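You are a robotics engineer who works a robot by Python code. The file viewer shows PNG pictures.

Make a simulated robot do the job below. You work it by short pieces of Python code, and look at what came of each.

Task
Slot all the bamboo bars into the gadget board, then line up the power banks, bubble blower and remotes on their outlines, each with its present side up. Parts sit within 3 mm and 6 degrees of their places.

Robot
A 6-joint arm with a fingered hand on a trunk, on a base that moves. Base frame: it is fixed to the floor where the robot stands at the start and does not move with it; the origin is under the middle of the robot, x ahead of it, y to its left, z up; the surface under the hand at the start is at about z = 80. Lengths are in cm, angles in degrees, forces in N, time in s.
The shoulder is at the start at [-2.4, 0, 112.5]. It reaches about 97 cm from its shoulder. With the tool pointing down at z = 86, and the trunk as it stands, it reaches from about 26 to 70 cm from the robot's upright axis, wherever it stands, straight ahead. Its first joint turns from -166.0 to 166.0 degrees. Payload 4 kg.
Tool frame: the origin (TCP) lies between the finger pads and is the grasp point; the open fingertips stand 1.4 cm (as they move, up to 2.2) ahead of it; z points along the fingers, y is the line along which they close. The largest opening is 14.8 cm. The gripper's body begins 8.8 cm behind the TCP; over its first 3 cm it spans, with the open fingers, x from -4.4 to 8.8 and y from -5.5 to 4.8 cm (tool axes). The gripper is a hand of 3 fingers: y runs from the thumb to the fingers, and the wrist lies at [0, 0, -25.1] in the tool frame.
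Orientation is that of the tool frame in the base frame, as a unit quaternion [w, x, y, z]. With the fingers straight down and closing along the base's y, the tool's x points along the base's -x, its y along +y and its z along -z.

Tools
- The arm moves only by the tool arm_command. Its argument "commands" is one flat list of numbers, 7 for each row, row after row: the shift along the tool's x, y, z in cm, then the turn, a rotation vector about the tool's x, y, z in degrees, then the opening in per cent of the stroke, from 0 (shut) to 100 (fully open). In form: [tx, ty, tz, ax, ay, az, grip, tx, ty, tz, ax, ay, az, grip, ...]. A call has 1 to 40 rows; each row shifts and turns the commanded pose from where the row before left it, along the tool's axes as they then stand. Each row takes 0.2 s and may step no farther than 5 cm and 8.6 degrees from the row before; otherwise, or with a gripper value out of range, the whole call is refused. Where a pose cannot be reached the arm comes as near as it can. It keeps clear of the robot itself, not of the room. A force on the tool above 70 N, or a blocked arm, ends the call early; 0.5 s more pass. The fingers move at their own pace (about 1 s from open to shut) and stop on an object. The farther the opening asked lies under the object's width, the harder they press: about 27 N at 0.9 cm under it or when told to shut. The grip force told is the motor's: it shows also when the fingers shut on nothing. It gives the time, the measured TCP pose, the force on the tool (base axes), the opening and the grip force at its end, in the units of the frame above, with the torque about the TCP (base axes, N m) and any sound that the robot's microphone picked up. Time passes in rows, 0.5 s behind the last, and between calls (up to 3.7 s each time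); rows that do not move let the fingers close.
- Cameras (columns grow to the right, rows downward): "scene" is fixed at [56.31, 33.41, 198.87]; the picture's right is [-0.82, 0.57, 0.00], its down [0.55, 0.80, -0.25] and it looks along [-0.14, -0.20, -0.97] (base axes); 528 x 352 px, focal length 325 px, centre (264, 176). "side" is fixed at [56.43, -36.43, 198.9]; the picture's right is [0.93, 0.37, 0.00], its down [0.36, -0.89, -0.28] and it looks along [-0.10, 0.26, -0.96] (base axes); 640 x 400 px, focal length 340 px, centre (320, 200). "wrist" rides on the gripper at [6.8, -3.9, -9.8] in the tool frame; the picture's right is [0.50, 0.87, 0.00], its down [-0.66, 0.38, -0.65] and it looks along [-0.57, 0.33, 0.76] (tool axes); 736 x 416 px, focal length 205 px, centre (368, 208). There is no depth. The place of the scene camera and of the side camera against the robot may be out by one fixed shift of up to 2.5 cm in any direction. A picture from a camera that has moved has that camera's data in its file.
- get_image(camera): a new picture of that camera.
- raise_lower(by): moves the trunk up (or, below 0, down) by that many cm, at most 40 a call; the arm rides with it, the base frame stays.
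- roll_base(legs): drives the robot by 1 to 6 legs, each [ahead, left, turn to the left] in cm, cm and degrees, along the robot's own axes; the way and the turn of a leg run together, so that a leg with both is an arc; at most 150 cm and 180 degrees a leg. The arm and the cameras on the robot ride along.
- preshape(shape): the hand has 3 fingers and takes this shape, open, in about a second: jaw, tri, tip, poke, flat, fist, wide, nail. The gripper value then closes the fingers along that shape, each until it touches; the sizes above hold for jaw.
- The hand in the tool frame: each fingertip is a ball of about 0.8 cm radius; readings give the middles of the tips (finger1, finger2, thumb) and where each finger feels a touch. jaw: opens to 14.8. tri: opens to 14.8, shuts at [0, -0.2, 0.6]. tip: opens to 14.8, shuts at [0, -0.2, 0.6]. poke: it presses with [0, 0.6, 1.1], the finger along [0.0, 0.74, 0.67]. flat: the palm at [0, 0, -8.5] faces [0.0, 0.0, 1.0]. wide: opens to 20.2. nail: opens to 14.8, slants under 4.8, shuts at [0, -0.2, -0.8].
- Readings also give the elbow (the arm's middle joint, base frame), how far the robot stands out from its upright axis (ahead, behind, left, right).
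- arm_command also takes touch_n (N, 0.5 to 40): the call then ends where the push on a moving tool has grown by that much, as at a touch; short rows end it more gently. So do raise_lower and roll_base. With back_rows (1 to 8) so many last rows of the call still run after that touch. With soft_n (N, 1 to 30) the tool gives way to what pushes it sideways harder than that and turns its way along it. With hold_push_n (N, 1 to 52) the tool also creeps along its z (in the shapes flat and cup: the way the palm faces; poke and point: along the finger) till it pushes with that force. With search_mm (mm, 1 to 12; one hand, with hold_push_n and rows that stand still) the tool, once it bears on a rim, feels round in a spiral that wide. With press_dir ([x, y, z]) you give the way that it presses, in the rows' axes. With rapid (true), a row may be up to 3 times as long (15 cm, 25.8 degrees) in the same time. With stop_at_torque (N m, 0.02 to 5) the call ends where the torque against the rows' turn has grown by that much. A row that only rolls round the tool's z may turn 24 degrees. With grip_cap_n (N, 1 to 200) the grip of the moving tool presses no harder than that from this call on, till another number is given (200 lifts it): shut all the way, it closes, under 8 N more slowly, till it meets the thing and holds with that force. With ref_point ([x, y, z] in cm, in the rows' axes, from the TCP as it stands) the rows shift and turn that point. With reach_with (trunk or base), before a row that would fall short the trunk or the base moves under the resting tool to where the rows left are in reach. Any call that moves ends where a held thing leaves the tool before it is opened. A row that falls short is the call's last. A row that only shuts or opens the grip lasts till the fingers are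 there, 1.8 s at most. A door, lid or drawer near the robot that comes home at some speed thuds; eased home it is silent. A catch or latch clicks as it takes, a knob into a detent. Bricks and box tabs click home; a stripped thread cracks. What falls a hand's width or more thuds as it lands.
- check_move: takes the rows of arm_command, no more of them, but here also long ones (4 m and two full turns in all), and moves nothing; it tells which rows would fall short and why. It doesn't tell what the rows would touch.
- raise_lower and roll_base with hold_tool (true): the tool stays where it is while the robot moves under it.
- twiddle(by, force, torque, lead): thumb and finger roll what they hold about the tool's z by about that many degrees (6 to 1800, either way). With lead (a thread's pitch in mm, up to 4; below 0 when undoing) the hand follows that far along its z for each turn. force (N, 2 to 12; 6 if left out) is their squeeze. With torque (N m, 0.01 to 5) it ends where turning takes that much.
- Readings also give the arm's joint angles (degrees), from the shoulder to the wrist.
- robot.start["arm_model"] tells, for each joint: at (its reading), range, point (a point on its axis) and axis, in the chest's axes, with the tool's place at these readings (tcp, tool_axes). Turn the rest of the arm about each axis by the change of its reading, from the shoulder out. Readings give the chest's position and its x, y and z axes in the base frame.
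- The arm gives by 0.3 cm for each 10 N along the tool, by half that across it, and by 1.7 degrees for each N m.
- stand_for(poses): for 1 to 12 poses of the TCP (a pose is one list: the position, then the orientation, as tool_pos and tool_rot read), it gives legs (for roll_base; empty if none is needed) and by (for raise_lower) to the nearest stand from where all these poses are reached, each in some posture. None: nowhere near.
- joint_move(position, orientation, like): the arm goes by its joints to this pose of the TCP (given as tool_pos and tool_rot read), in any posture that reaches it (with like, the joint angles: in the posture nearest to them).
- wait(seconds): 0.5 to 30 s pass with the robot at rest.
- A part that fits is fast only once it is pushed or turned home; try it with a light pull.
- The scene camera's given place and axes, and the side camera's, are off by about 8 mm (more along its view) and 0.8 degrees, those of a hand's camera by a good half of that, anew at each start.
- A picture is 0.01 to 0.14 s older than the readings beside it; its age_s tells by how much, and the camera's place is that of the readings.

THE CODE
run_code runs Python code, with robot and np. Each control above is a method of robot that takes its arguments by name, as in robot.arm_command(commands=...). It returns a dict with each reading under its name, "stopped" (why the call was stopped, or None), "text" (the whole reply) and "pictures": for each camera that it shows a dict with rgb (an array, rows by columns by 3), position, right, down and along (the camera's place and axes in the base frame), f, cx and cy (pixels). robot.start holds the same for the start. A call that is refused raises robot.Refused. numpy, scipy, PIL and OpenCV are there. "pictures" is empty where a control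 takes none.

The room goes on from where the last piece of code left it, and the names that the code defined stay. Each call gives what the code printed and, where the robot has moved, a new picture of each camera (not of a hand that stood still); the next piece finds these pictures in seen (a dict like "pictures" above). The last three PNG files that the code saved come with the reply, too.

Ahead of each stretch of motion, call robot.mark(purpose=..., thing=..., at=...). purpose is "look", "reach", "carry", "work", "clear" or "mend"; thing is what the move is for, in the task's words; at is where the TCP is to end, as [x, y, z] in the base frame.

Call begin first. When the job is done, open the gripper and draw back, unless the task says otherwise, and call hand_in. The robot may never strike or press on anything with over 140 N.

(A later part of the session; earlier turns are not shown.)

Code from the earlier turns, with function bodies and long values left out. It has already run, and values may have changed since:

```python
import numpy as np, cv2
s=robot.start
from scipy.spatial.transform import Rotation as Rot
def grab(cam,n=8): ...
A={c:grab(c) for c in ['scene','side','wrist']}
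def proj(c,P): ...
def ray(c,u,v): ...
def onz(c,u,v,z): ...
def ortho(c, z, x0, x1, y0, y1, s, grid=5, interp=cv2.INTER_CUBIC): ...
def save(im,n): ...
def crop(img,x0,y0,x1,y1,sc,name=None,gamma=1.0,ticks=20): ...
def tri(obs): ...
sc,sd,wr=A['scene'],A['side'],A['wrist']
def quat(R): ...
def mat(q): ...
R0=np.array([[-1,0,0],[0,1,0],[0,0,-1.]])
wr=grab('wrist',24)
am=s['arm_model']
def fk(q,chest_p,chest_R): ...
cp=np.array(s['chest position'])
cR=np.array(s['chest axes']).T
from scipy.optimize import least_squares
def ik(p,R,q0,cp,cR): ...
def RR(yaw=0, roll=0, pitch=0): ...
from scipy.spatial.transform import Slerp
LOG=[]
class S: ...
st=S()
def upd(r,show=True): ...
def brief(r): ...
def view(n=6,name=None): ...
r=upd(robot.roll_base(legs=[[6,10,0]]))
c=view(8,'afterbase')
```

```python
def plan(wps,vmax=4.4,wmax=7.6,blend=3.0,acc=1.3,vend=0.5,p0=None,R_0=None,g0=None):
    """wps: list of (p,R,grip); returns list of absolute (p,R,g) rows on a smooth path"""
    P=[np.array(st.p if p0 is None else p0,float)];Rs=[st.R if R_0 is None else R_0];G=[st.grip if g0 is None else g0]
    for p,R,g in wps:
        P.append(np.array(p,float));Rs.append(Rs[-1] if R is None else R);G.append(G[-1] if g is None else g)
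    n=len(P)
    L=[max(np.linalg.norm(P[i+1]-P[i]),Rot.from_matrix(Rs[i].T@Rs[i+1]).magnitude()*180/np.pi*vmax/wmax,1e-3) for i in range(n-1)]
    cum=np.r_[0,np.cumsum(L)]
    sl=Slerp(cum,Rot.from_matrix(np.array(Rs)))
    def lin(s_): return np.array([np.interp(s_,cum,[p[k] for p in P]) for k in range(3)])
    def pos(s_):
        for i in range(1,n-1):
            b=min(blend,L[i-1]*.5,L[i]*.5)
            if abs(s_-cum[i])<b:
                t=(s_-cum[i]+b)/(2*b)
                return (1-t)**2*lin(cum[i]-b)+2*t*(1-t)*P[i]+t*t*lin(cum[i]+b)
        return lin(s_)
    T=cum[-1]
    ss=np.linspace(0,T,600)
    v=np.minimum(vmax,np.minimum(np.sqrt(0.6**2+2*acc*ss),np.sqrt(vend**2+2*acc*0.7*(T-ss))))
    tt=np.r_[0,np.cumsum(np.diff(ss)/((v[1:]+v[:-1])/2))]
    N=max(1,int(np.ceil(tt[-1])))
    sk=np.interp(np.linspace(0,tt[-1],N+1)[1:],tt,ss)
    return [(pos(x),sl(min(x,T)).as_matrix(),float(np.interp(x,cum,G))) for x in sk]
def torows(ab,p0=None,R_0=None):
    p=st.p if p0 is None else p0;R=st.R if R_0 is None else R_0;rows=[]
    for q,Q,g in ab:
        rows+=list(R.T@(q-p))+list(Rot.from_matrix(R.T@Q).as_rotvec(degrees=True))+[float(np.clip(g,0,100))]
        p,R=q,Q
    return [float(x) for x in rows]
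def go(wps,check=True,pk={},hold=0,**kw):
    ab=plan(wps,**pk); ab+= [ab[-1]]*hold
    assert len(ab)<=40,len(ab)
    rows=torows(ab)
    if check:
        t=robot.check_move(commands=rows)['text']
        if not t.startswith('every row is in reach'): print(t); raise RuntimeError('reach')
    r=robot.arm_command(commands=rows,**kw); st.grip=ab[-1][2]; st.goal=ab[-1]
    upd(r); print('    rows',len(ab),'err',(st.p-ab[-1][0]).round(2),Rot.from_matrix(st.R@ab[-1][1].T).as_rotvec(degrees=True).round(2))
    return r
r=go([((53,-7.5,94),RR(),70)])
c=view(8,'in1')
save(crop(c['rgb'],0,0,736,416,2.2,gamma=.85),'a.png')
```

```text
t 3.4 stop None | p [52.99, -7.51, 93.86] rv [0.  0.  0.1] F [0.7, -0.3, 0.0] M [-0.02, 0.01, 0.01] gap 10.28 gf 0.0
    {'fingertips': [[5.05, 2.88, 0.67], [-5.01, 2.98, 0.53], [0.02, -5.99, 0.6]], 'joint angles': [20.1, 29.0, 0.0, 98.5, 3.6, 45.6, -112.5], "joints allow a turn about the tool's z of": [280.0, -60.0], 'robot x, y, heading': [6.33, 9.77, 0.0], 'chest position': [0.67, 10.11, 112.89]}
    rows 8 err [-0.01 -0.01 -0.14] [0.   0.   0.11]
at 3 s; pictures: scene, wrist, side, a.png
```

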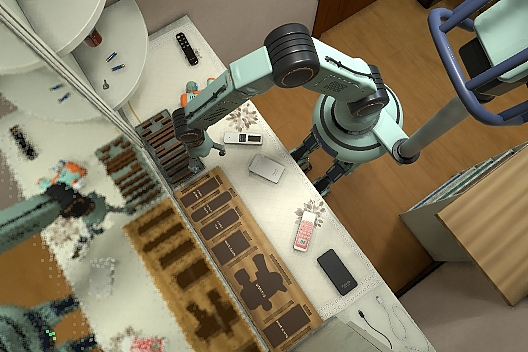

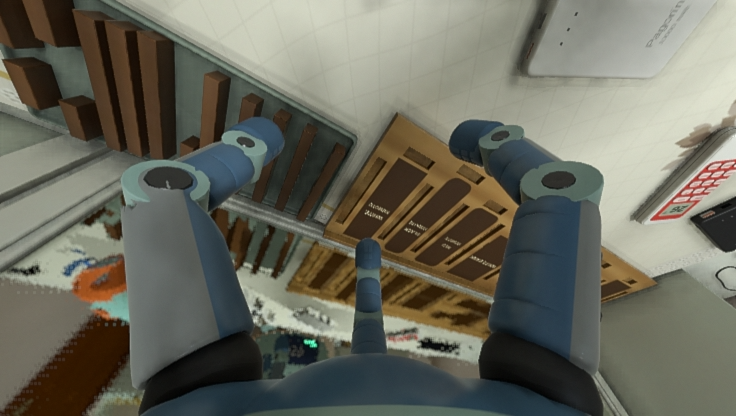

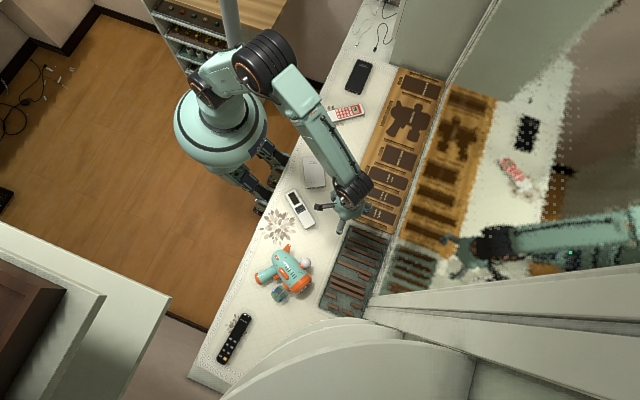

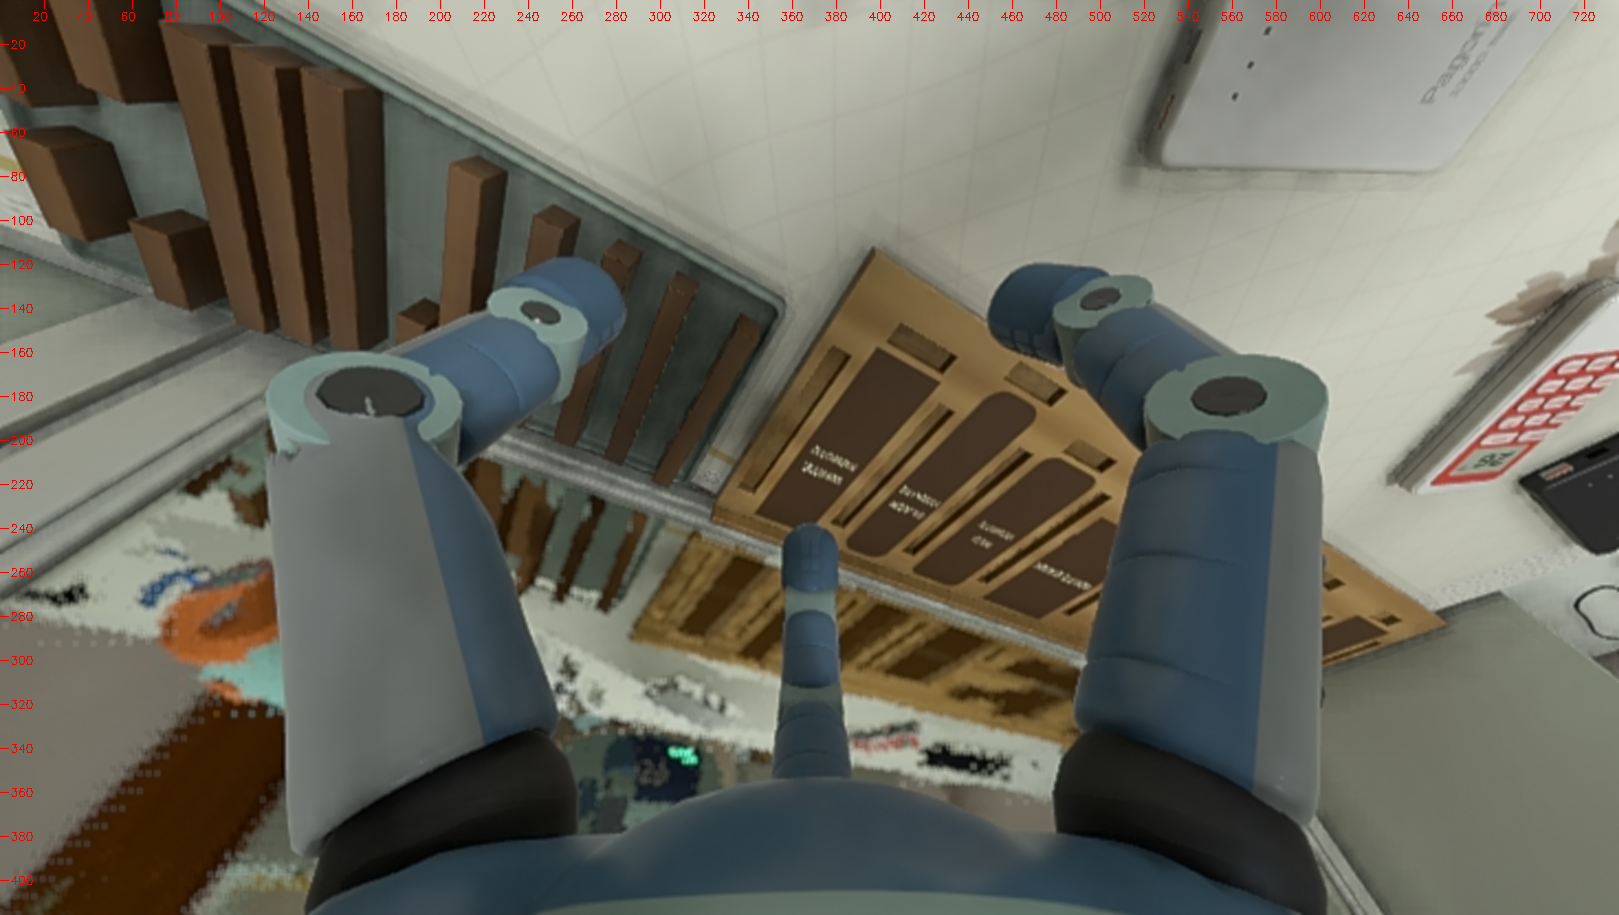

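```python
# nominal hand-eye
c0=LOG[0]
HE_t=np.mean([c['tR'].T@(c['position']-c['tp']) for c in LOG],0)
HE_R=np.mean([c['tR'].T@np.stack([c['right'],c['down'],c['along']],1) for c in LOG],0)
HE_R=Rot.from_matrix(HE_R).as_matrix()
print(HE_t,HE_R.round(3))
for c in LOG: print(c['tR'].T@(c['position']-c['tp']), Rot.from_matrix(HE_R.T@c['tR'].T@np.stack([c['right'],c['down'],c['along']],1)).as_rotvec(degrees=True))
ims=[ortho(c,80.6,46,76,-40,35,20) for c in LOG]
save(np.vstack(ims),'a.png')
```

```text
[ 6.93447923 -3.90256301 -9.70748485] [[ 0.498 -0.657 -0.566]
 [ 0.867  0.376  0.326]
 [-0.001 -0.654  0.757]]
[ 6.97784605 -3.91605215 -9.69      ] [-0.05212294 -0.0539443  -0.04034019]
[ 6.90754546 -3.77546491 -9.63245454] [-0.01223784  0.00514135 -0.02484496]
[ 6.91804617 -4.01617195 -9.8       ] [0.0643574  0.04880322 0.0651807 ]
at 3 s; pictures: a.png
```

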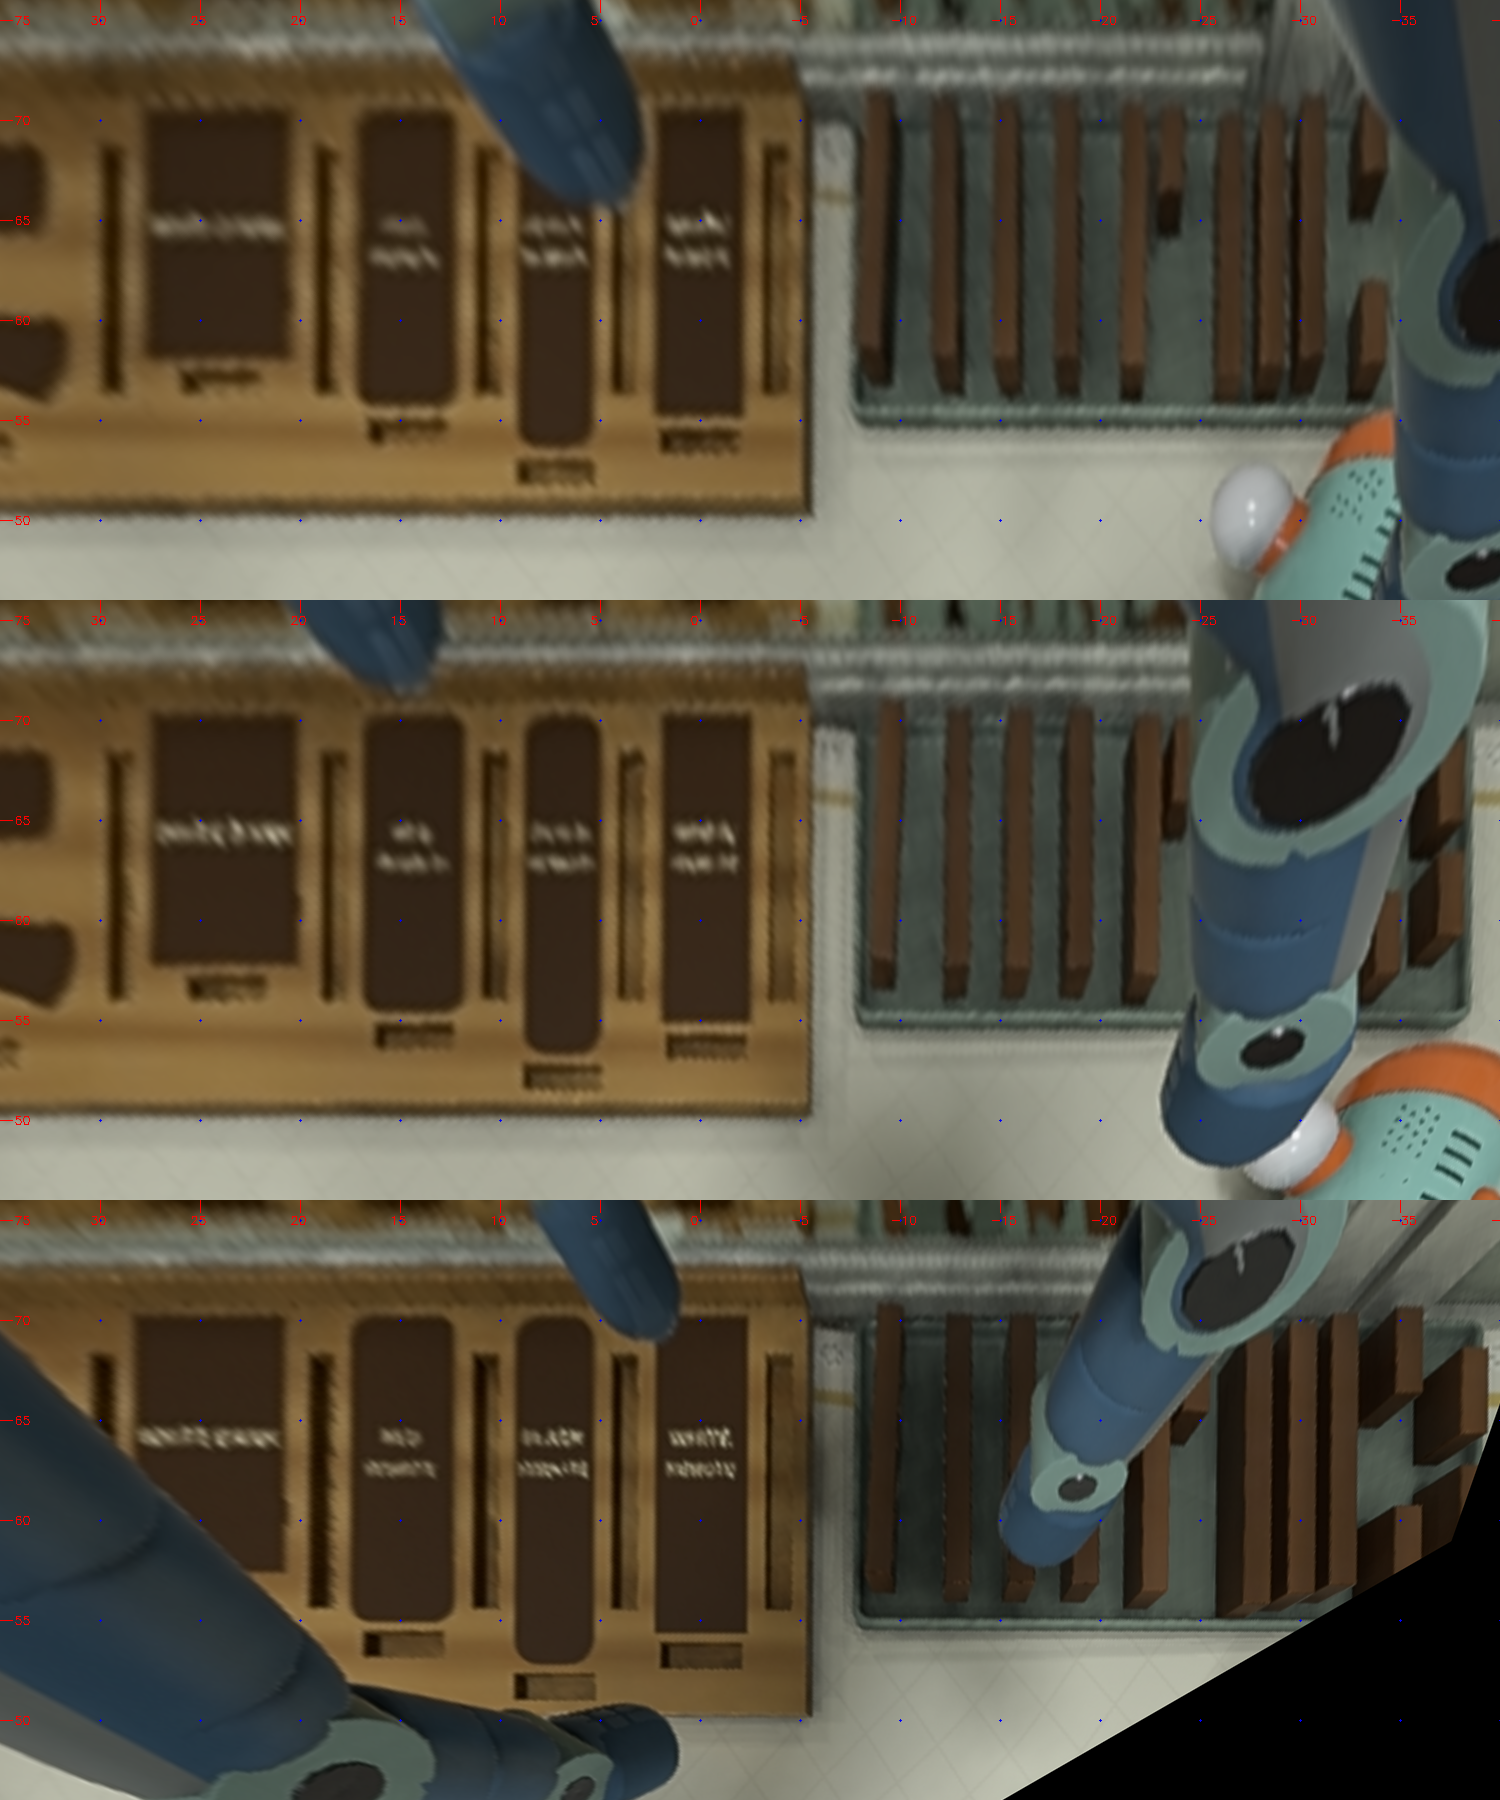

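```python
for c in LOG: print(c['position'],c['tp'])
from scipy.ndimage import map_coordinates, gaussian_filter
def camc(c,cal):
    """cal: dt(3, camera axes), dr(3, deg), df, k1"""
    M=np.stack([c['right'],c['down'],c['along']],1); M=Rot.from_matrix(M).as_matrix()
    M2=M@Rot.from_rotvec(np.radians(cal[3:6])).as_matrix()
    q=dict(c); q['position']=c['position']+M@np.array(cal[:3]); q['right'],q['down'],q['along']=M2.T; q['f']=c['f']*(1+cal[6]); q['k1']=cal[7]
    return q
def proj(c,P):
    d=np.asarray(P,float)-c['position']; z=d@c['along']
    x=(d@c['right'])/z;y=(d@c['down'])/z
    k=1+c.get('k1',0)*np.minimum(x*x+y*y,6)
    return np.stack([c['cx']+c['f']*x*k,c['cy']+c['f']*y*k],-1)
def ray(c,u,v):
    xd=(u-c['cx'])/c['f'];yd=(v-c['cy'])/c['f'];x,y=xd,yd
    for _ in range(8):
        k=1+c.get('k1',0)*(x*x+y*y);x,y=xd/k,yd/k
    d=c['along']+c['right']*x+c['down']*y; return d/np.linalg.norm(d)
def samp(img,uv):
    return np.stack([map_coordinates(img[...,k],[uv[...,1]-.5,uv[...,0]-.5],order=1,mode='nearest') for k in range(3)],-1)
def find_edges(c,P,T,N,w=3.0,pol=1,ok=None,chan=(.5,.4,.1),mingrad=6,side=2.0):
    """P points, T tangents, N direction (3D) toward the brighter side if pol=1; pol=0 any"""
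    uv=proj(c,P); t=proj(c,P+T*.05)-uv; t/=np.linalg.norm(t,axis=1)[:,None]+1e-9
    n=np.stack([-t[:,1],t[:,0]],1); sg=np.sign(np.sum((proj(c,P+N*.05)-uv)*n,1)); n*=sg[:,None]
    ds=np.arange(-w-1,w+1.01,.25)
    pr=0
    for a in(-1.5,-.75,0,.75,1.5):
        pr=pr+samp(c['rgb'],uv[:,None]+n[:,None]*ds[None,:,None]+t[:,None]*a)/5
    g=pr@np.array(chan); gr=np.zeros_like(g); gr[:,3:-3]=(g[:,6:]-g[:,:-6])/1.5
    gr=np.abs(gr) if pol==0 else gr*pol
    gr[:,:4]=0;gr[:,-4:]=0
    i=np.argmax(gr,1);k=np.arange(len(P));gm=gr[k,i]
    wts=np.clip(gr-0.6*gm[:,None],0,None)*(np.abs(np.arange(len(ds))[None]-i[:,None])<=5)
    off=(wts@ds)/(wts.sum(1)+1e-9)
    m=uv+n*off[:,None]
    H,W=c['rgb'].shape[:2]
    good=(gm>mingrad)&(i>4)&(i<len(ds)-5)&(m[:,0]>4)&(m[:,0]<W-4)&(m[:,1]>4)&(m[:,1]<H-4)&(((P-c['position'])@c['along'])>1)
    if ok is not None: good&=ok(samp(c['rgb'],m+n*side),samp(c['rgb'],m-n*side))
    return m,n,good
# board model in board coordinates (x,y), yaw about (62,0)
BP=dict(z=81.0,yaw=0.0,xb=69.9,
 wr0=-2.2,wr1=2.1,wrx=54.8, kr0=5.2,kr1=8.9,krx=53.3, rr0=11.9,rr1=16.7,rrx=55.4, wb0=19.9,wb1=27.1,wbx=57.7, kb0=52.3,kb1=59.2,kbx=54.9,
 sx0=55.9,sx1=68.1,sw=1.35,s0=-3.8,s1=3.6,s2=10.4,s3=18.3,s4=28.7,s5=50.6,s6=60.7,
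 tl=4.15,t0x=53.6,t0y=0.0,t1x=52.1,t1y=7.0,t2x=54.2,t2y=14.3,t3x=56.5,t3y=23.5,t4x=53.7,t4y=55.7,t5x=53.5,t5y=39.6)
def b2w(B,xy,dz=0):
    a=np.radians(B['yaw']);xy=np.asarray(xy,float);dx=xy[...,0]-62;dy=xy[...,1]
    return np.stack([62+np.cos(a)*dx-np.sin(a)*dy,np.sin(a)*dx+np.cos(a)*dy,np.full_like(dx,B['z']+dz)],-1)
def rects(B):
    r={}
    for k in['wr','kr','rr','wb','kb']: r[k]=(B[k+'x'],B['xb'],B[k+'0'],B[k+'1'])
    for i in range(7): r['s%d'%i]=(B['sx0'],B['sx1'],B['s%d'%i]-B['sw']/2,B['s%d'%i]+B['sw']/2)
    for i in range(6):
        l=B['tl'] if i<5 else B['sx1']-B['sx0']
        r['t%d'%i]=(B['t%dx'%i]-B['sw']/2,B['t%dx'%i]+B['sw']/2,B['t%dy'%i]-l/2,B['t%dy'%i]+l/2)
    return r
SPEC=[]
for k,(x0,x1,y0,y1) in rects(BP).items():
    mg=1.3 if k in('kr','rr') else (0.7 if k in('wr','wb','kb') else 0.45)
    for e in range(4):
        L=(y1-y0) if e<2 else (x1-x0)
        n=max(1,int((L-2*mg)/0.7)+1)
        for t in (np.linspace(mg/L,1-mg/L,n) if n>1 else [.5]): SPEC.append((k,e,t))
SK=np.array([x[0] for x in SPEC]);SE=np.array([x[1] for x in SPEC]);STt=np.array([x[2] for x in SPEC])
RK=list(rects(BP).keys());SI=np.array([RK.index(k) for k in SK])
SN=np.array([[-1,0,0],[1,0,0],[0,-1,0],[0,1,0.]])[SE];STn=np.array([[0,1,0],[0,1,0],[1,0,0],[1,0,0.]])[SE]
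ISOUT=np.array([k in('wr','kr','rr','wb','kb') for k in SK])
def bpts(B):
    r=np.array(list(rects(B).values()))[SI]
    x=np.where(SE==0,r[:,0],np.where(SE==1,r[:,1],r[:,0]+STt*(r[:,1]-r[:,0])))
    y=np.where(SE==2,r[:,2],np.where(SE==3,r[:,3],r[:,2]+STt*(r[:,3]-r[:,2])))
    return b2w(B,np.stack([x,y],1))
def okboard(a,b): return (a[:,0]>a[:,2]*1.45)&(b[:,0]>b[:,2]*1.15)&(a[:,0]>75)
def drawb(c,B,sc_=3,box=None,gamma=.85):
    H,W=c['rgb'].shape[:2]; x0,y0,x1,y1=box or (0,0,W,H)
    im=crop(c['rgb'],x0,y0,x1,y1,sc_,gamma=gamma)
    for k,(a,b,d,e) in rects(B).items():
        Pw=b2w(B,[(a,d),(b,d),(b,e),(a,e)])
        if ((Pw-c['position'])@c['along']).min()<1: continue
        uv=(proj(c,Pw)-[x0,y0])*sc_
        cv2.polylines(im,[(uv*16-8).astype(np.int32)],True,(0,255,0),1,cv2.LINE_AA,4)
    return im
CAL=np.zeros(8)
save(drawb(camc(LOG[2],CAL),BP,5,(310,100,660,320)),'a.png')
save(drawb(camc(LOG[0],CAL),BP,6,(310,190,530,330)),'b.png')
```

```text
[ 23.34 -20.5  116.21] [ 30.31 -16.57 106.52]
[ 29.52 -10.24 116.1 ] [ 36.42  -6.47 106.46]
[ 46.08 -11.54 103.66] [52.99 -7.51 93.86]
at 3 s; pictures: a.png, b.png
```

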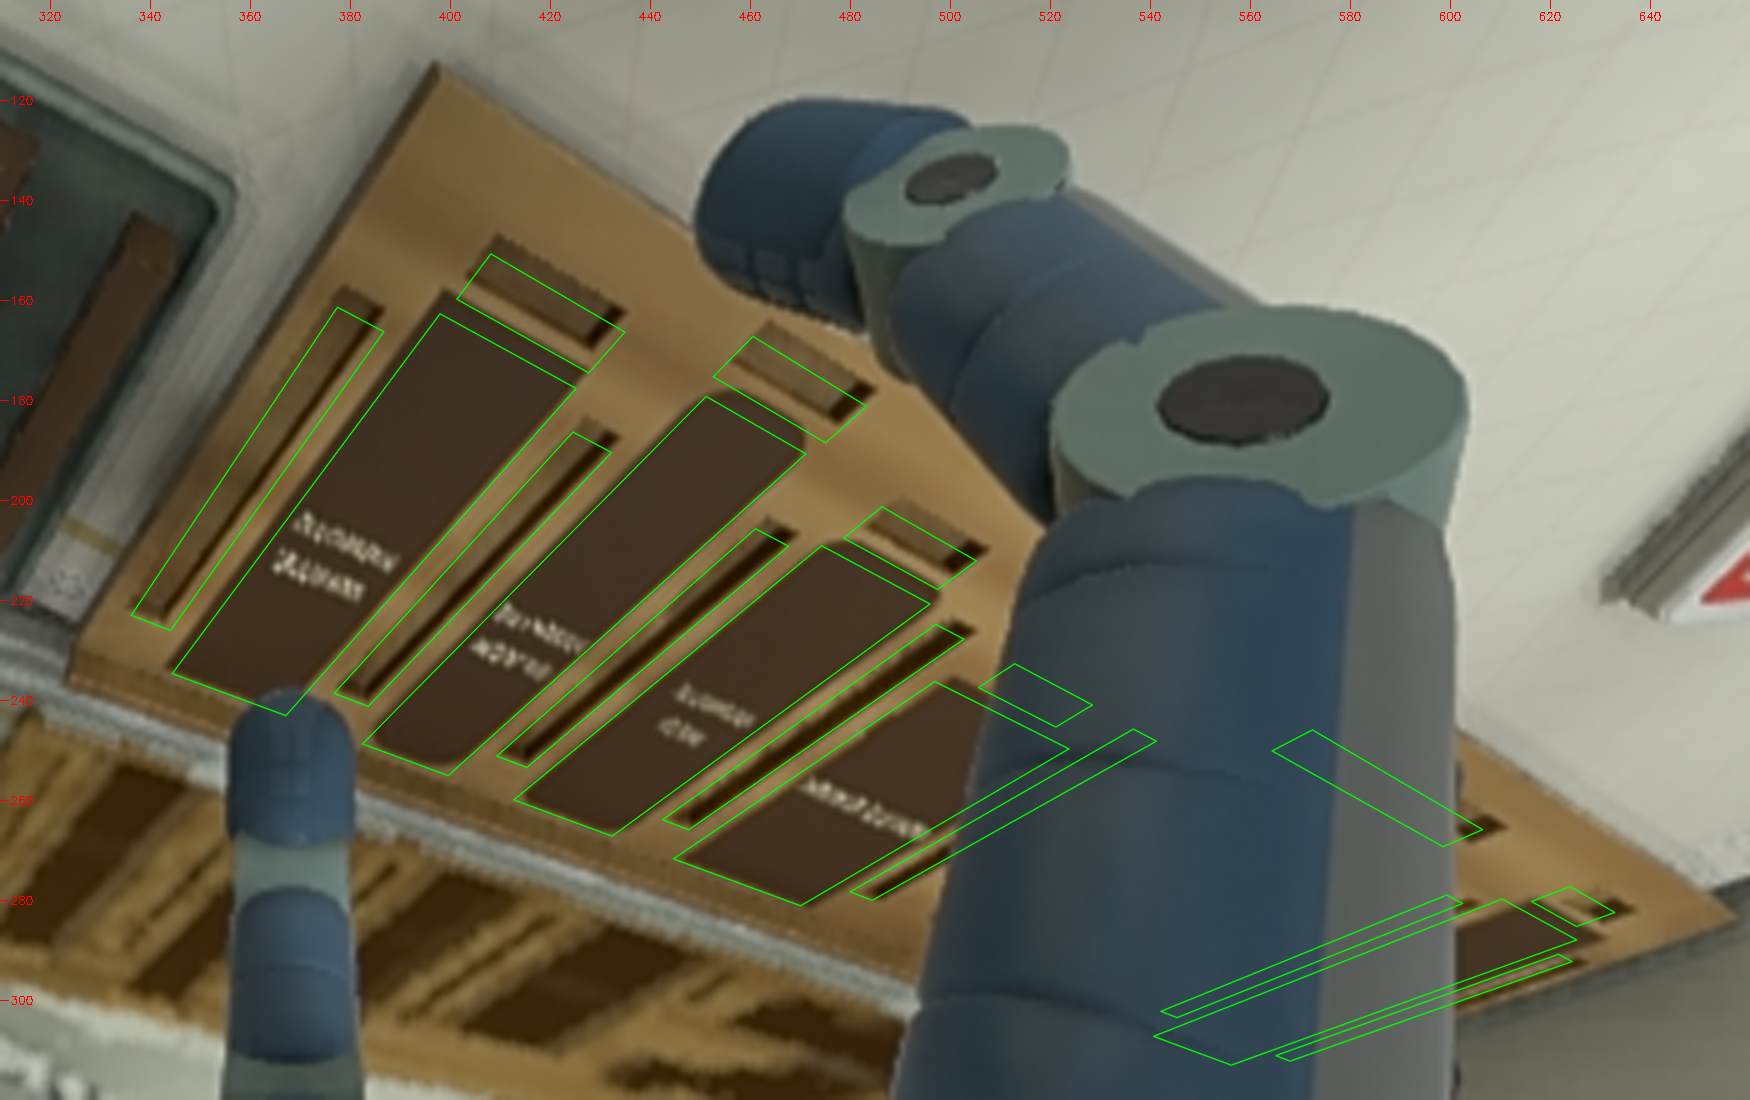

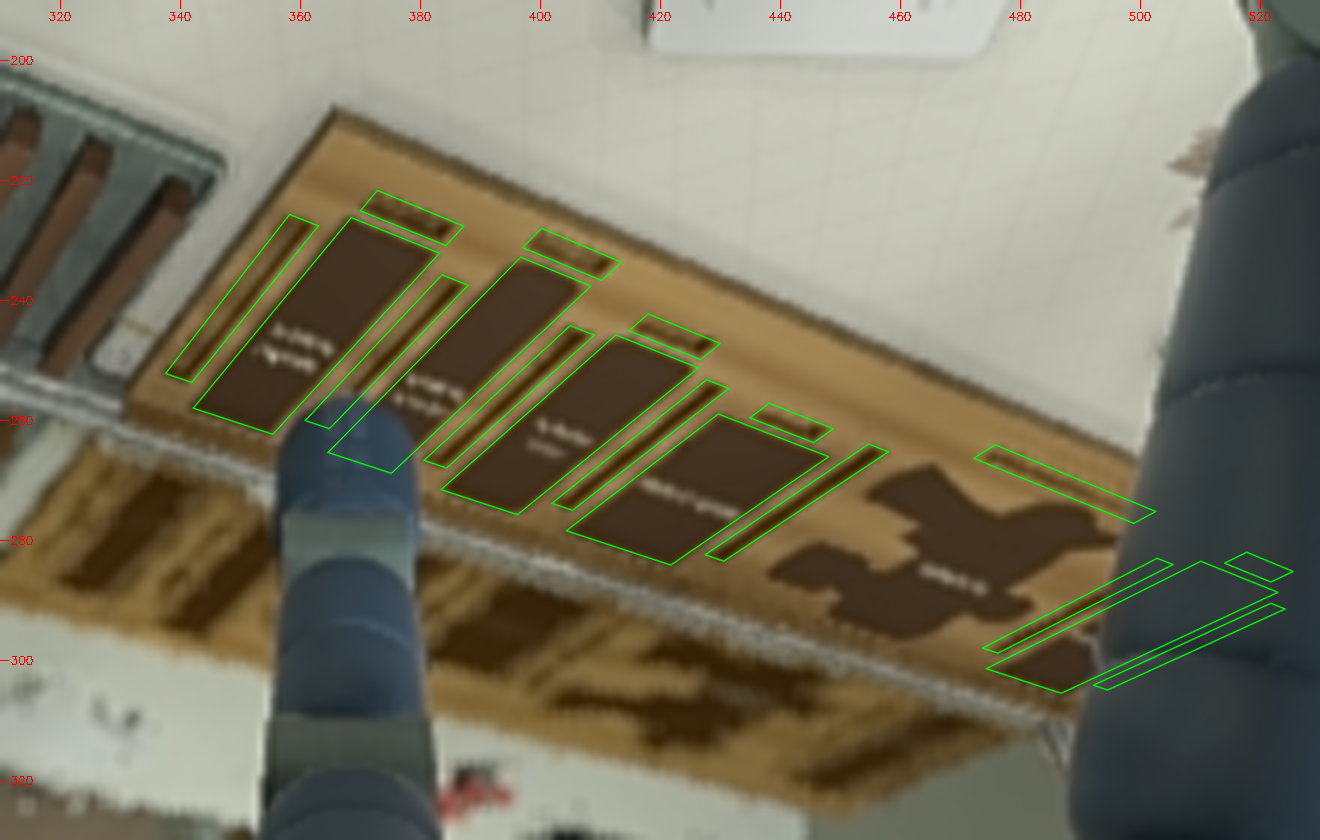

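```python
def basecam(c):
    """wrist view: average the two noisy position readings"""
    if 'tp' not in c: return c
    q=dict(c); M=Rot.from_matrix(np.stack([c['right'],c['down'],c['along']],1)).as_matrix()
    M2=c['tR']@HE_R
    Mm=Rot.from_matrix(np.array([M,M2])).mean().as_matrix()
    q['position']=.5*c['position']+.5*(c['tp']+c['tR']@HE_t); q['right'],q['down'],q['along']=Mm.T
    return q
HE_t=np.array([6.87,-3.92,-9.76])
FIX={'scene':np.zeros(8),'side':np.zeros(8)}
def vcam(c,cal=None,d=None):
    q=camc(basecam(c),CAL if cal is None else cal)
    d=c.get('d',np.zeros(6)) if d is None else d
    Rd=Rot.from_rotvec(np.radians(d[3:])).as_matrix()
    tp=c['tp']
    q['position']=tp+Rd@(q['position']-tp)+d[:3]
    for k in('right','down','along'): q[k]=Rd@q[k]
    return q
BK=list(BP.keys())
EXTRA=[]  # extra residual functions f(B,cal,cams)
def bundle(views,ws=(4,3,2,2),fixed=True,verbose=True):
    global CAL,BP
    for w in ws:
        Pw=bpts(BP); obs=[]
        cams=[vcam(c) for c in views]+([camc(A[k],FIX[k]) for k in FIX] if fixed else [])
        for j,c in enumerate(cams):
            isf=j>=len(views)
            dist=np.linalg.norm(Pw-c['position'],axis=1)
            pxw=np.linalg.norm(proj(c,Pw+SN*0.1)-proj(c,Pw),axis=1)*10
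            t=proj(c,Pw+STn*.1)-proj(c,Pw);t/=np.linalg.norm(t,axis=1)[:,None]
            dn=proj(c,Pw+SN*0.1)-proj(c,Pw); pxw=np.abs(dn[:,0]*t[:,1]-dn[:,1]*t[:,0])*10
            m,n,good=find_edges(c,Pw,STn,SN,w=min(w,2.5) if isf else w,ok=okboard,side=1.5)
            good&=np.where(ISOUT,pxw>1.8,pxw>(2.2 if isf else 3.0))
            if not isf:
                good&=~np.isin(SK,c.get('skip',[]))
                if 'mask' in c: good&=~c['mask'][np.clip(m[:,1].astype(int),0,415),np.clip(m[:,0].astype(int),0,735)]
            obs.append((m,n,good))
        nb=len(BK);nv=len(views)
        x0=np.r_[[BP[k] for k in BK],CAL,np.concatenate([c.get('d',np.zeros(6)) for c in views]),FIX['scene'],FIX['side'],BIAS]
        def unpack(x):
            B=dict(zip(BK,x[:nb]));cal=x[nb:nb+8];ds=x[nb+8:nb+8+6*nv].reshape(-1,6);fx=x[nb+8+6*nv:-3].reshape(2,8)
            return B,cal,ds,fx,x[-3:]
        bc=[basecam(c) for c in views]
        def f(x,parts=False):
            B,cal,ds,fx,bias=unpack(x);Pw=bpts(B);res=[]
            cs=[vcam(c,cal,d) for c,d in zip(views,ds)]+([camc(A[k],fx[i]) for i,k in enumerate(FIX)] if fixed else [])
            for j,(c,(m,n,g)) in enumerate(zip(cs,obs)):
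                bb=bias[0] if j<nv else bias[1+j-nv]
                e=np.sum((proj(c,Pw[g])-m[g])*n[g],1)-bb
                res.append(e/np.where(ISOUT[g],.35,.7))
            if parts: return res
            res=[np.sign(e)*np.sqrt(2*(np.sqrt(1+e*e)-1)) for e in res]
            res+=[cal/np.array([.3,.3,.3,.4,.4,.4,.003,.004]),(ds/np.array([.05,.05,.05,.06,.06,.06])).ravel(),(fx/np.array([1.5,1.5,2,.8,.8,.8,.003,.01])).ravel(),(x[:nb]-x0[:nb])/2.,bias/.3]
            for fn in EXTRA: res.append(fn(B,cal,cs))
            return np.concatenate(res)
        r=least_squares(f,x0,x_scale='jac',max_nfev=15)
        BP,CAL,ds,fx,bias=unpack(r.x);BIAS[:]=bias
        for c,d in zip(views,ds): c['d']=d
        FIX['scene'],FIX['side']=fx
    if verbose:
        print('n',[int(o[2].sum()) for o in obs],'med',[round(float(np.median(np.abs(e))),2) if len(e) else None for e in f(r.x,True)])
        print('CAL',CAL.round(3),'bias',BIAS.round(2));print('ds',ds.round(2));print('fix',fx.round(3))
        print({k:round(float(v),2) for k,v in BP.items()})
BIAS=np.zeros(3)
# coarse start
BP['z']=81.3
FIX['side'][:3]=np.stack([sd['right'],sd['down'],sd['along']])@np.array([-1.4,1.2,0])
FIX['scene'][:3]=np.stack([sc['right'],sc['down'],sc['along']])@np.array([-0.1,0.0,1.0])
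# hand-picked corners to start from
pick=[(2,398.8,157.8,'wr',0,0),(2,425,174,'wr',0,1),(2,343,233,'wr',1,0),(2,500.5,235,'wb',0,0),(2,445,271.5,'wb',1,0),(2,631,287.5,'kb',0,1),
      (0,368,226,'wr',0,0),(0,382.5,232,'wr',0,1),(0,341.5,258.3,'wr',1,0),(0,430,259.3,'wb',0,0),(0,448,266.3,'wb',0,1),(0,404.5,278.5,'wb',1,0),(0,422,284,'wb',1,1)]
def fpick(B,cal,cs):
    rr=rects(B);out=[]
    for j,u,v,k,a,b in pick:
        out+=list((proj(cs[j],b2w(B,[rr[k][a],rr[k][2+b]]))-[u,v])/0.15)
    return np.array(out)
EXTRA[:]=[fpick]
bundle(LOG,ws=(2,),fixed=False)
EXTRA[:]=[]
bundle(LOG,ws=(3,2,2),fixed=False)
save(drawb(vcam(LOG[2]),BP,5,(310,100,660,320)),'a.png')
save(drawb(camc(sc,FIX['scene']),BP,6,(165,155,335,352)),'b.png')
save(drawb(camc(sd,FIX['side']),BP,6,(330,55,460,245)),'c.png')
```

```text
n [251, 226, 224] med [0.3, 0.42, 0.47]
CAL [ 0.123  0.235  0.224  0.016 -0.01   0.007 -0.004 -0.003] bias [-0.09  0.    0.  ]
ds [[-0.03  0.01 -0.01  0.01  0.   -0.02]
 [ 0.01 -0.03  0.01  0.01 -0.02 -0.02]
 [ 0.03  0.03  0.01 -0.02  0.02  0.04]]
fix [[0. 0. 0. 0. 0. 0. 0. 0.]
 [0. 0. 0. 0. 0. 0. 0. 0.]]
{'z': 82.0, 'yaw': -0.13, 'xb': 68.94, 'wr0': -2.62, 'wr1': 1.57, 'wrx': 54.18, 'kr0': 4.58, 'kr1': 8.3, 'krx': 52.7, 'rr0': 11.22, 'rr1': 16.03, 'rrx': 54.68, 'wb0': 19.14, 'wb1': 26.27, 'wbx': 56.93, 'kb0': 51.4, 'kb1': 57.79, 'kbx': 53.8, 'sx0': 55.22, 'sx1': 67.17, 'sw': 1.01, 's0': -4.07, 's1': 3.2, 's2': 10.06, 's3': 17.58, 's4': 28.68, 's5': 50.65, 's6': 60.69, 'tl': 3.75, 't0x': 52.98, 't0y': -0.5, 't1x': 51.48, 't1y': 6.41, 't2x': 53.47, 't2y': 13.51, 't3x': 55.77, 't3y': 22.58, 't4x': 53.46, 't4y': 55.7, 't5x': 53.09, 't5y': 39.53}
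n [249, 396, 366] med [0.24, 0.21, 0.15]
CAL [-0.001  0.008  0.006 -0.016  0.203  0.12   0.    -0.   ] bias [0.25 0.   0.  ]
ds [[-0.01 -0.01 -0.01 -0.01 -0.01  0.01]
 [ 0.02  0.01  0.   -0.01 -0.02  0.  ]
 [-0.    0.    0.01  0.02  0.03 -0.01]]
fix [[0. 0. 0. 0. 0. 0. 0. 0.]
 [0. 0. 0. 0. 0. 0. 0. 0.]]
{'z': 81.96, 'yaw': -0.16, 'xb': 68.82, 'wr0': -2.83, 'wr1': 1.62, 'wrx': 53.83, 'kr0': 4.38, 'kr1': 8.25, 'krx': 52.34, 'rr0': 10.99, 'rr1': 16.04, 'rrx': 54.32, 'wb0': 18.97, 'wb1': 26.34, 'wbx': 56.64, 'kb0': 51.24, 'kb1': 57.62, 'kbx': 53.65, 'sx0': 54.93, 'sx1': 66.99, 'sw': 1.33, 's0': -4.25, 's1': 3.01, 's2': 9.57, 's3': 17.49, 's4': 28.57, 's5': 50.75, 's6': 60.53, 'tl': 3.93, 't0x': 52.8, 't0y': -0.62, 't1x': 51.31, 't1y': 6.29, 't2x': 53.3, 't2y': 13.45, 't3x': 55.57, 't3y': 22.51, 't4x': 52.63, 't4y': 55.76, 't5x': 52.51, 't5y': 39.75}
at 3 s; pictures: a.png, b.png, c.png
```

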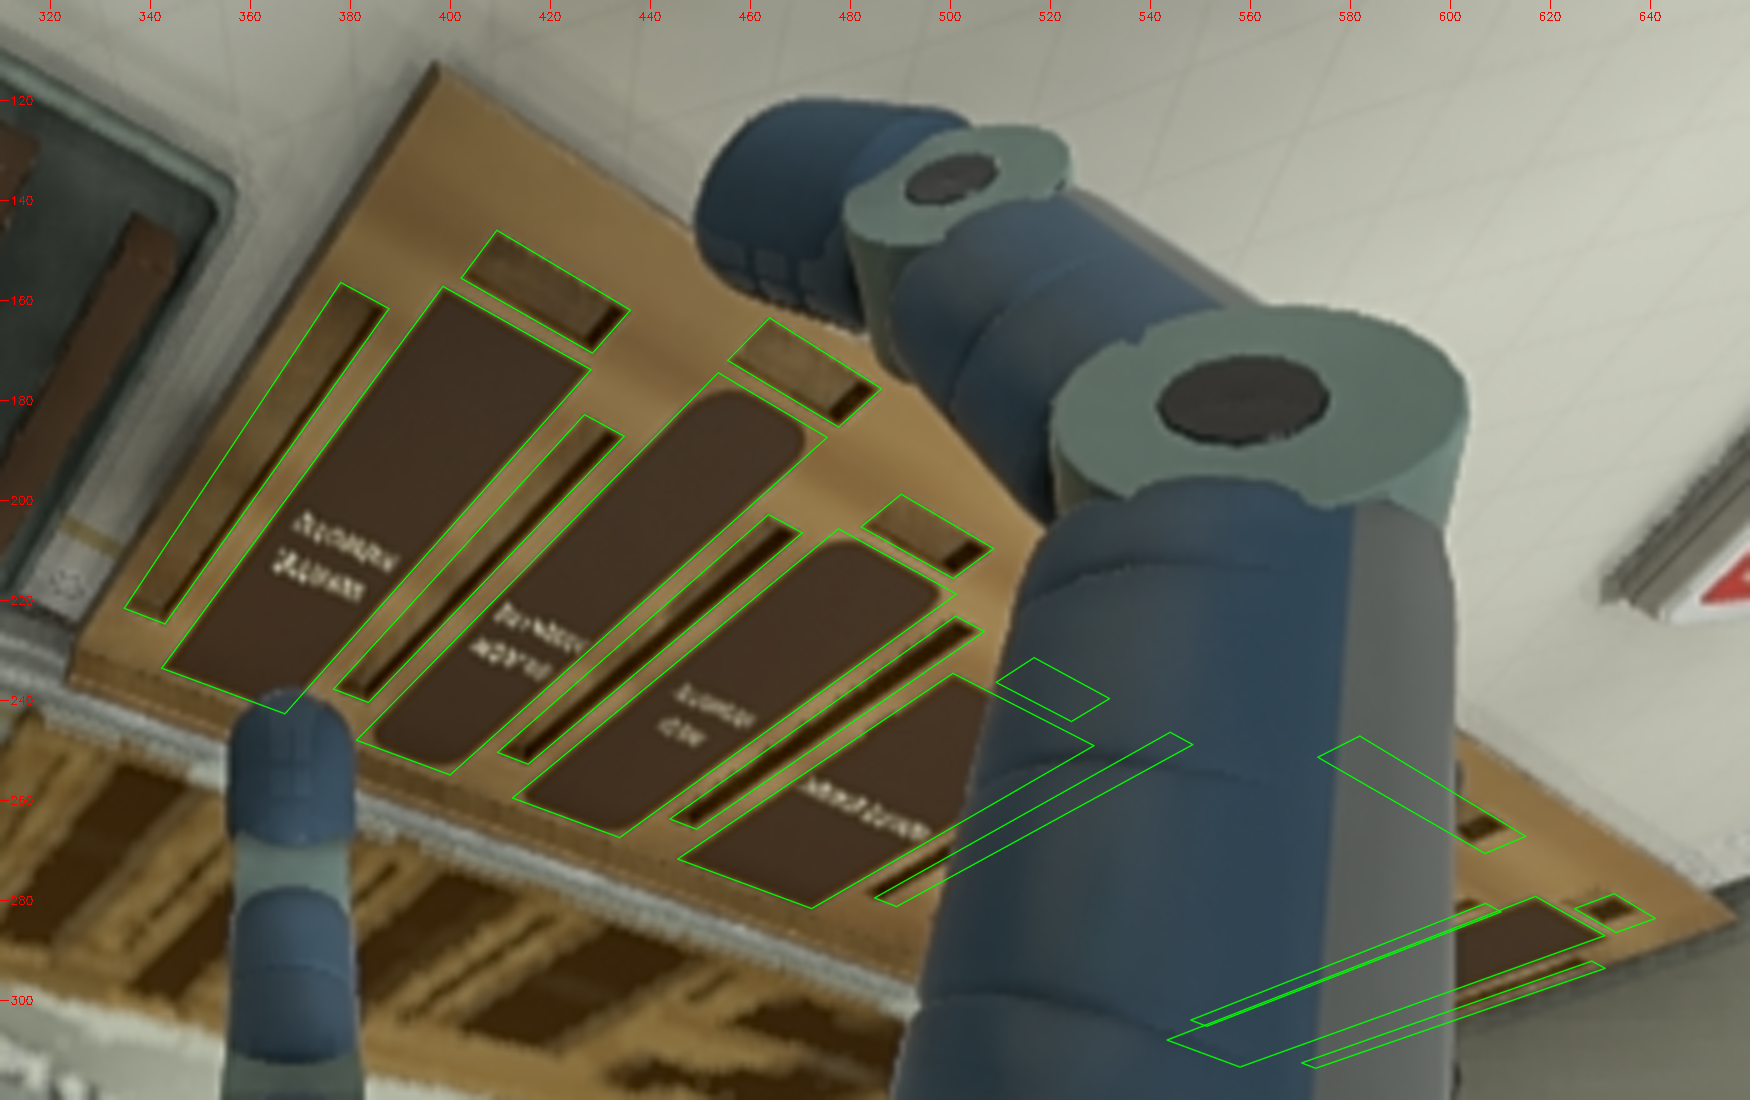

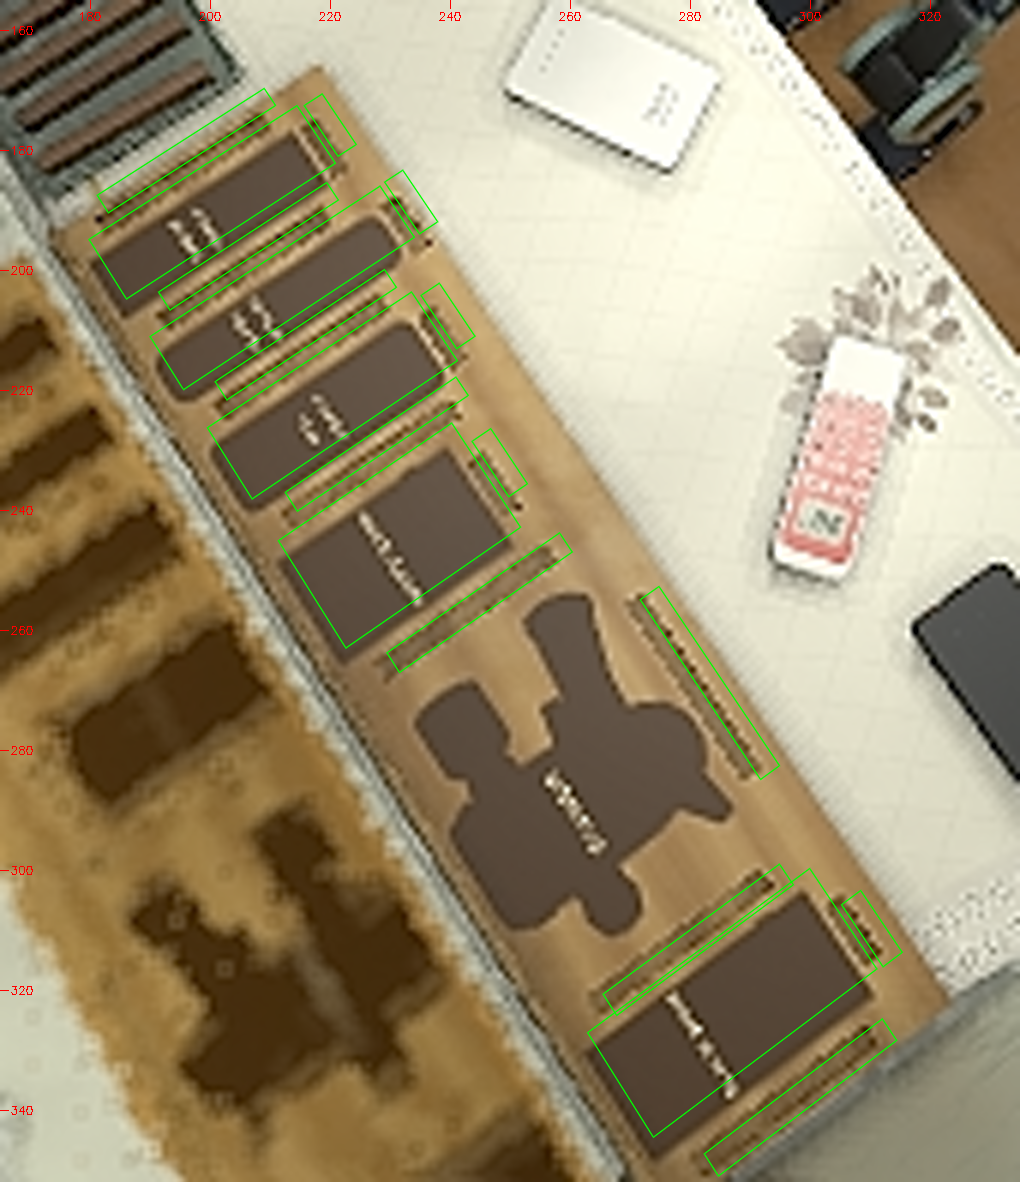

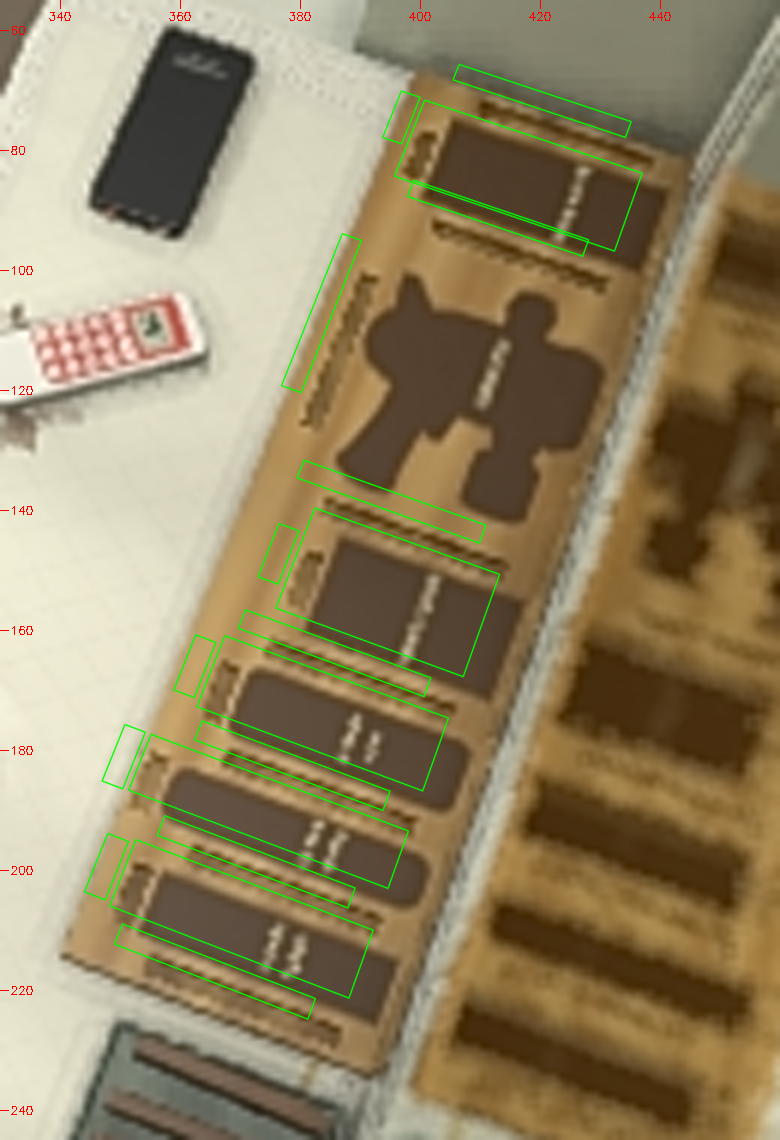

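```python
pick=[(3,214.2,176.3,'wr',0,0),(3,180.3,198.7,'wr',1,0),(3,239.5,229.5,'wb',0,0),(3,222.2,265.8,'wb',1,1),(3,299.2,303.7,'kb',0,0),(3,310.8,320.8,'kb',0,1),(3,274.5,348,'kb',1,1),
(4,353.3,209.2,'wr',0,0),(4,392.5,225.8,'wr',1,0),(4,387.5,144.2,'wb',0,1),(4,411.2,171.7,'wb',1,0),(4,405.8,74.7,'kb',0,1),(4,436.2,100.3,'kb',1,0)]
for j,k in((3,'scene'),(4,'side')):
    def g(x):
        c=camc(A[k],np.r_[x,0,0]);rr=rects(BP)
        return np.r_[np.concatenate([(proj(c,b2w(BP,[rr[kk][a],rr[kk][2+b]]))-[u,v])/(2 if kk=='kb' else .5) for jj,u,v,kk,a,b in pick if jj==j]),x/[1.5,1.5,2,.8,.8,.8]]
    FIX[k]=np.r_[least_squares(g,np.zeros(6)).x,0,0]
c=camc(sc,FIX['scene'])
print([onz(c,u,v,BP['z']).round(2) for j,u,v,*_ in pick if j==3])
BP.update(s4=27.8,s5=49.6,s6=59.7,kb0=51.2,kb1=58.3,t4y=54.8,t5y=38.7)
bundle(LOG,ws=(2.5,2,2))
def sph(c,C,r,n=60):
    d=C-c['position'];D=np.linalg.norm(d);d/=D;a=np.cross(d,[0.3,.2,1]);a/=np.linalg.norm(a);b=np.cross(d,a)
    t=np.linspace(0,2*np.pi,n,endpoint=False);rr=r*np.sqrt(1-(r/D)**2)
    N=np.cos(t)[:,None]*a+np.sin(t)[:,None]*b
    return C-d*r*r/D+rr*N,N,np.cross(d,N)
def drawtips(c,im,box,sc_,r=0.8):
    q=vcam(c,d=np.zeros(6))
    for t in c['tips']:
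        Pp,_,_=sph(q,c['tp']+c['tR']@t,r);uv=(proj(q,Pp)-box[:2])*sc_
        cv2.polylines(im,[(uv*16-8).astype(np.int32)],True,(255,255,0),1,cv2.LINE_AA,4)
    return im
for c,n in((LOG[0],'a.png'),(LOG[2],'b.png')):
    box=(160,80,580,290);save(drawtips(c,crop(c['rgb'],*box,4,gamma=.8),np.array(box),4),n)
save(drawb(camc(sc,FIX['scene']),BP,6,(165,155,335,352)),'c.png')
```

```text
[array([53.84, -2.9 , 81.96]), array([68.73, -2.73, 81.96]), array([56.88, 19.05, 81.96]), array([68.81, 26.17, 81.96]), array([53.85, 51.49, 81.96]), array([53.8 , 58.06, 81.96]), array([68.62, 57.97, 81.96])]
n [249, 397, 369, 565, 510] med [0.21, 0.19, 0.18, 0.17, 0.17]
CAL [-0.04   0.039  0.054  0.039  0.235  0.173 -0.    -0.001] bias [0.2  0.04 0.12]
ds [[-0.01 -0.01 -0.01 -0.01 -0.01  0.01]
 [ 0.02  0.01  0.01  0.   -0.02 -0.01]
 [-0.01  0.   -0.    0.01  0.03 -0.  ]]
fix [[ 0.632 -0.698 -1.01   0.336 -0.093  0.19  -0.     0.   ]
 [-0.998 -0.309  0.808  0.639 -0.219  0.013  0.     0.002]]
{'z': 81.94, 'yaw': -0.24, 'xb': 68.79, 'wr0': -2.84, 'wr1': 1.59, 'wrx': 53.87, 'kr0': 4.38, 'kr1': 8.22, 'krx': 52.37, 'rr0': 10.99, 'rr1': 16.01, 'rrx': 54.35, 'wb0': 18.98, 'wb1': 26.31, 'wbx': 56.65, 'kb0': 51.33, 'kb1': 58.25, 'kbx': 53.62, 'sx0': 54.94, 'sx1': 67.01, 'sw': 1.33, 's0': -4.27, 's1': 3.0, 's2': 9.57, 's3': 17.45, 's4': 27.8, 's5': 49.73, 's6': 59.68, 'tl': 3.94, 't0x': 52.81, 't0y': -0.64, 't1x': 51.32, 't1y': 6.28, 't2x': 53.29, 't2y': 13.45, 't3x': 55.56, 't3y': 22.56, 't4x': 52.59, 't4y': 54.72, 't5x': 52.42, 't5y': 38.72}
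at 3 s; pictures: a.png, b.png, c.png
```

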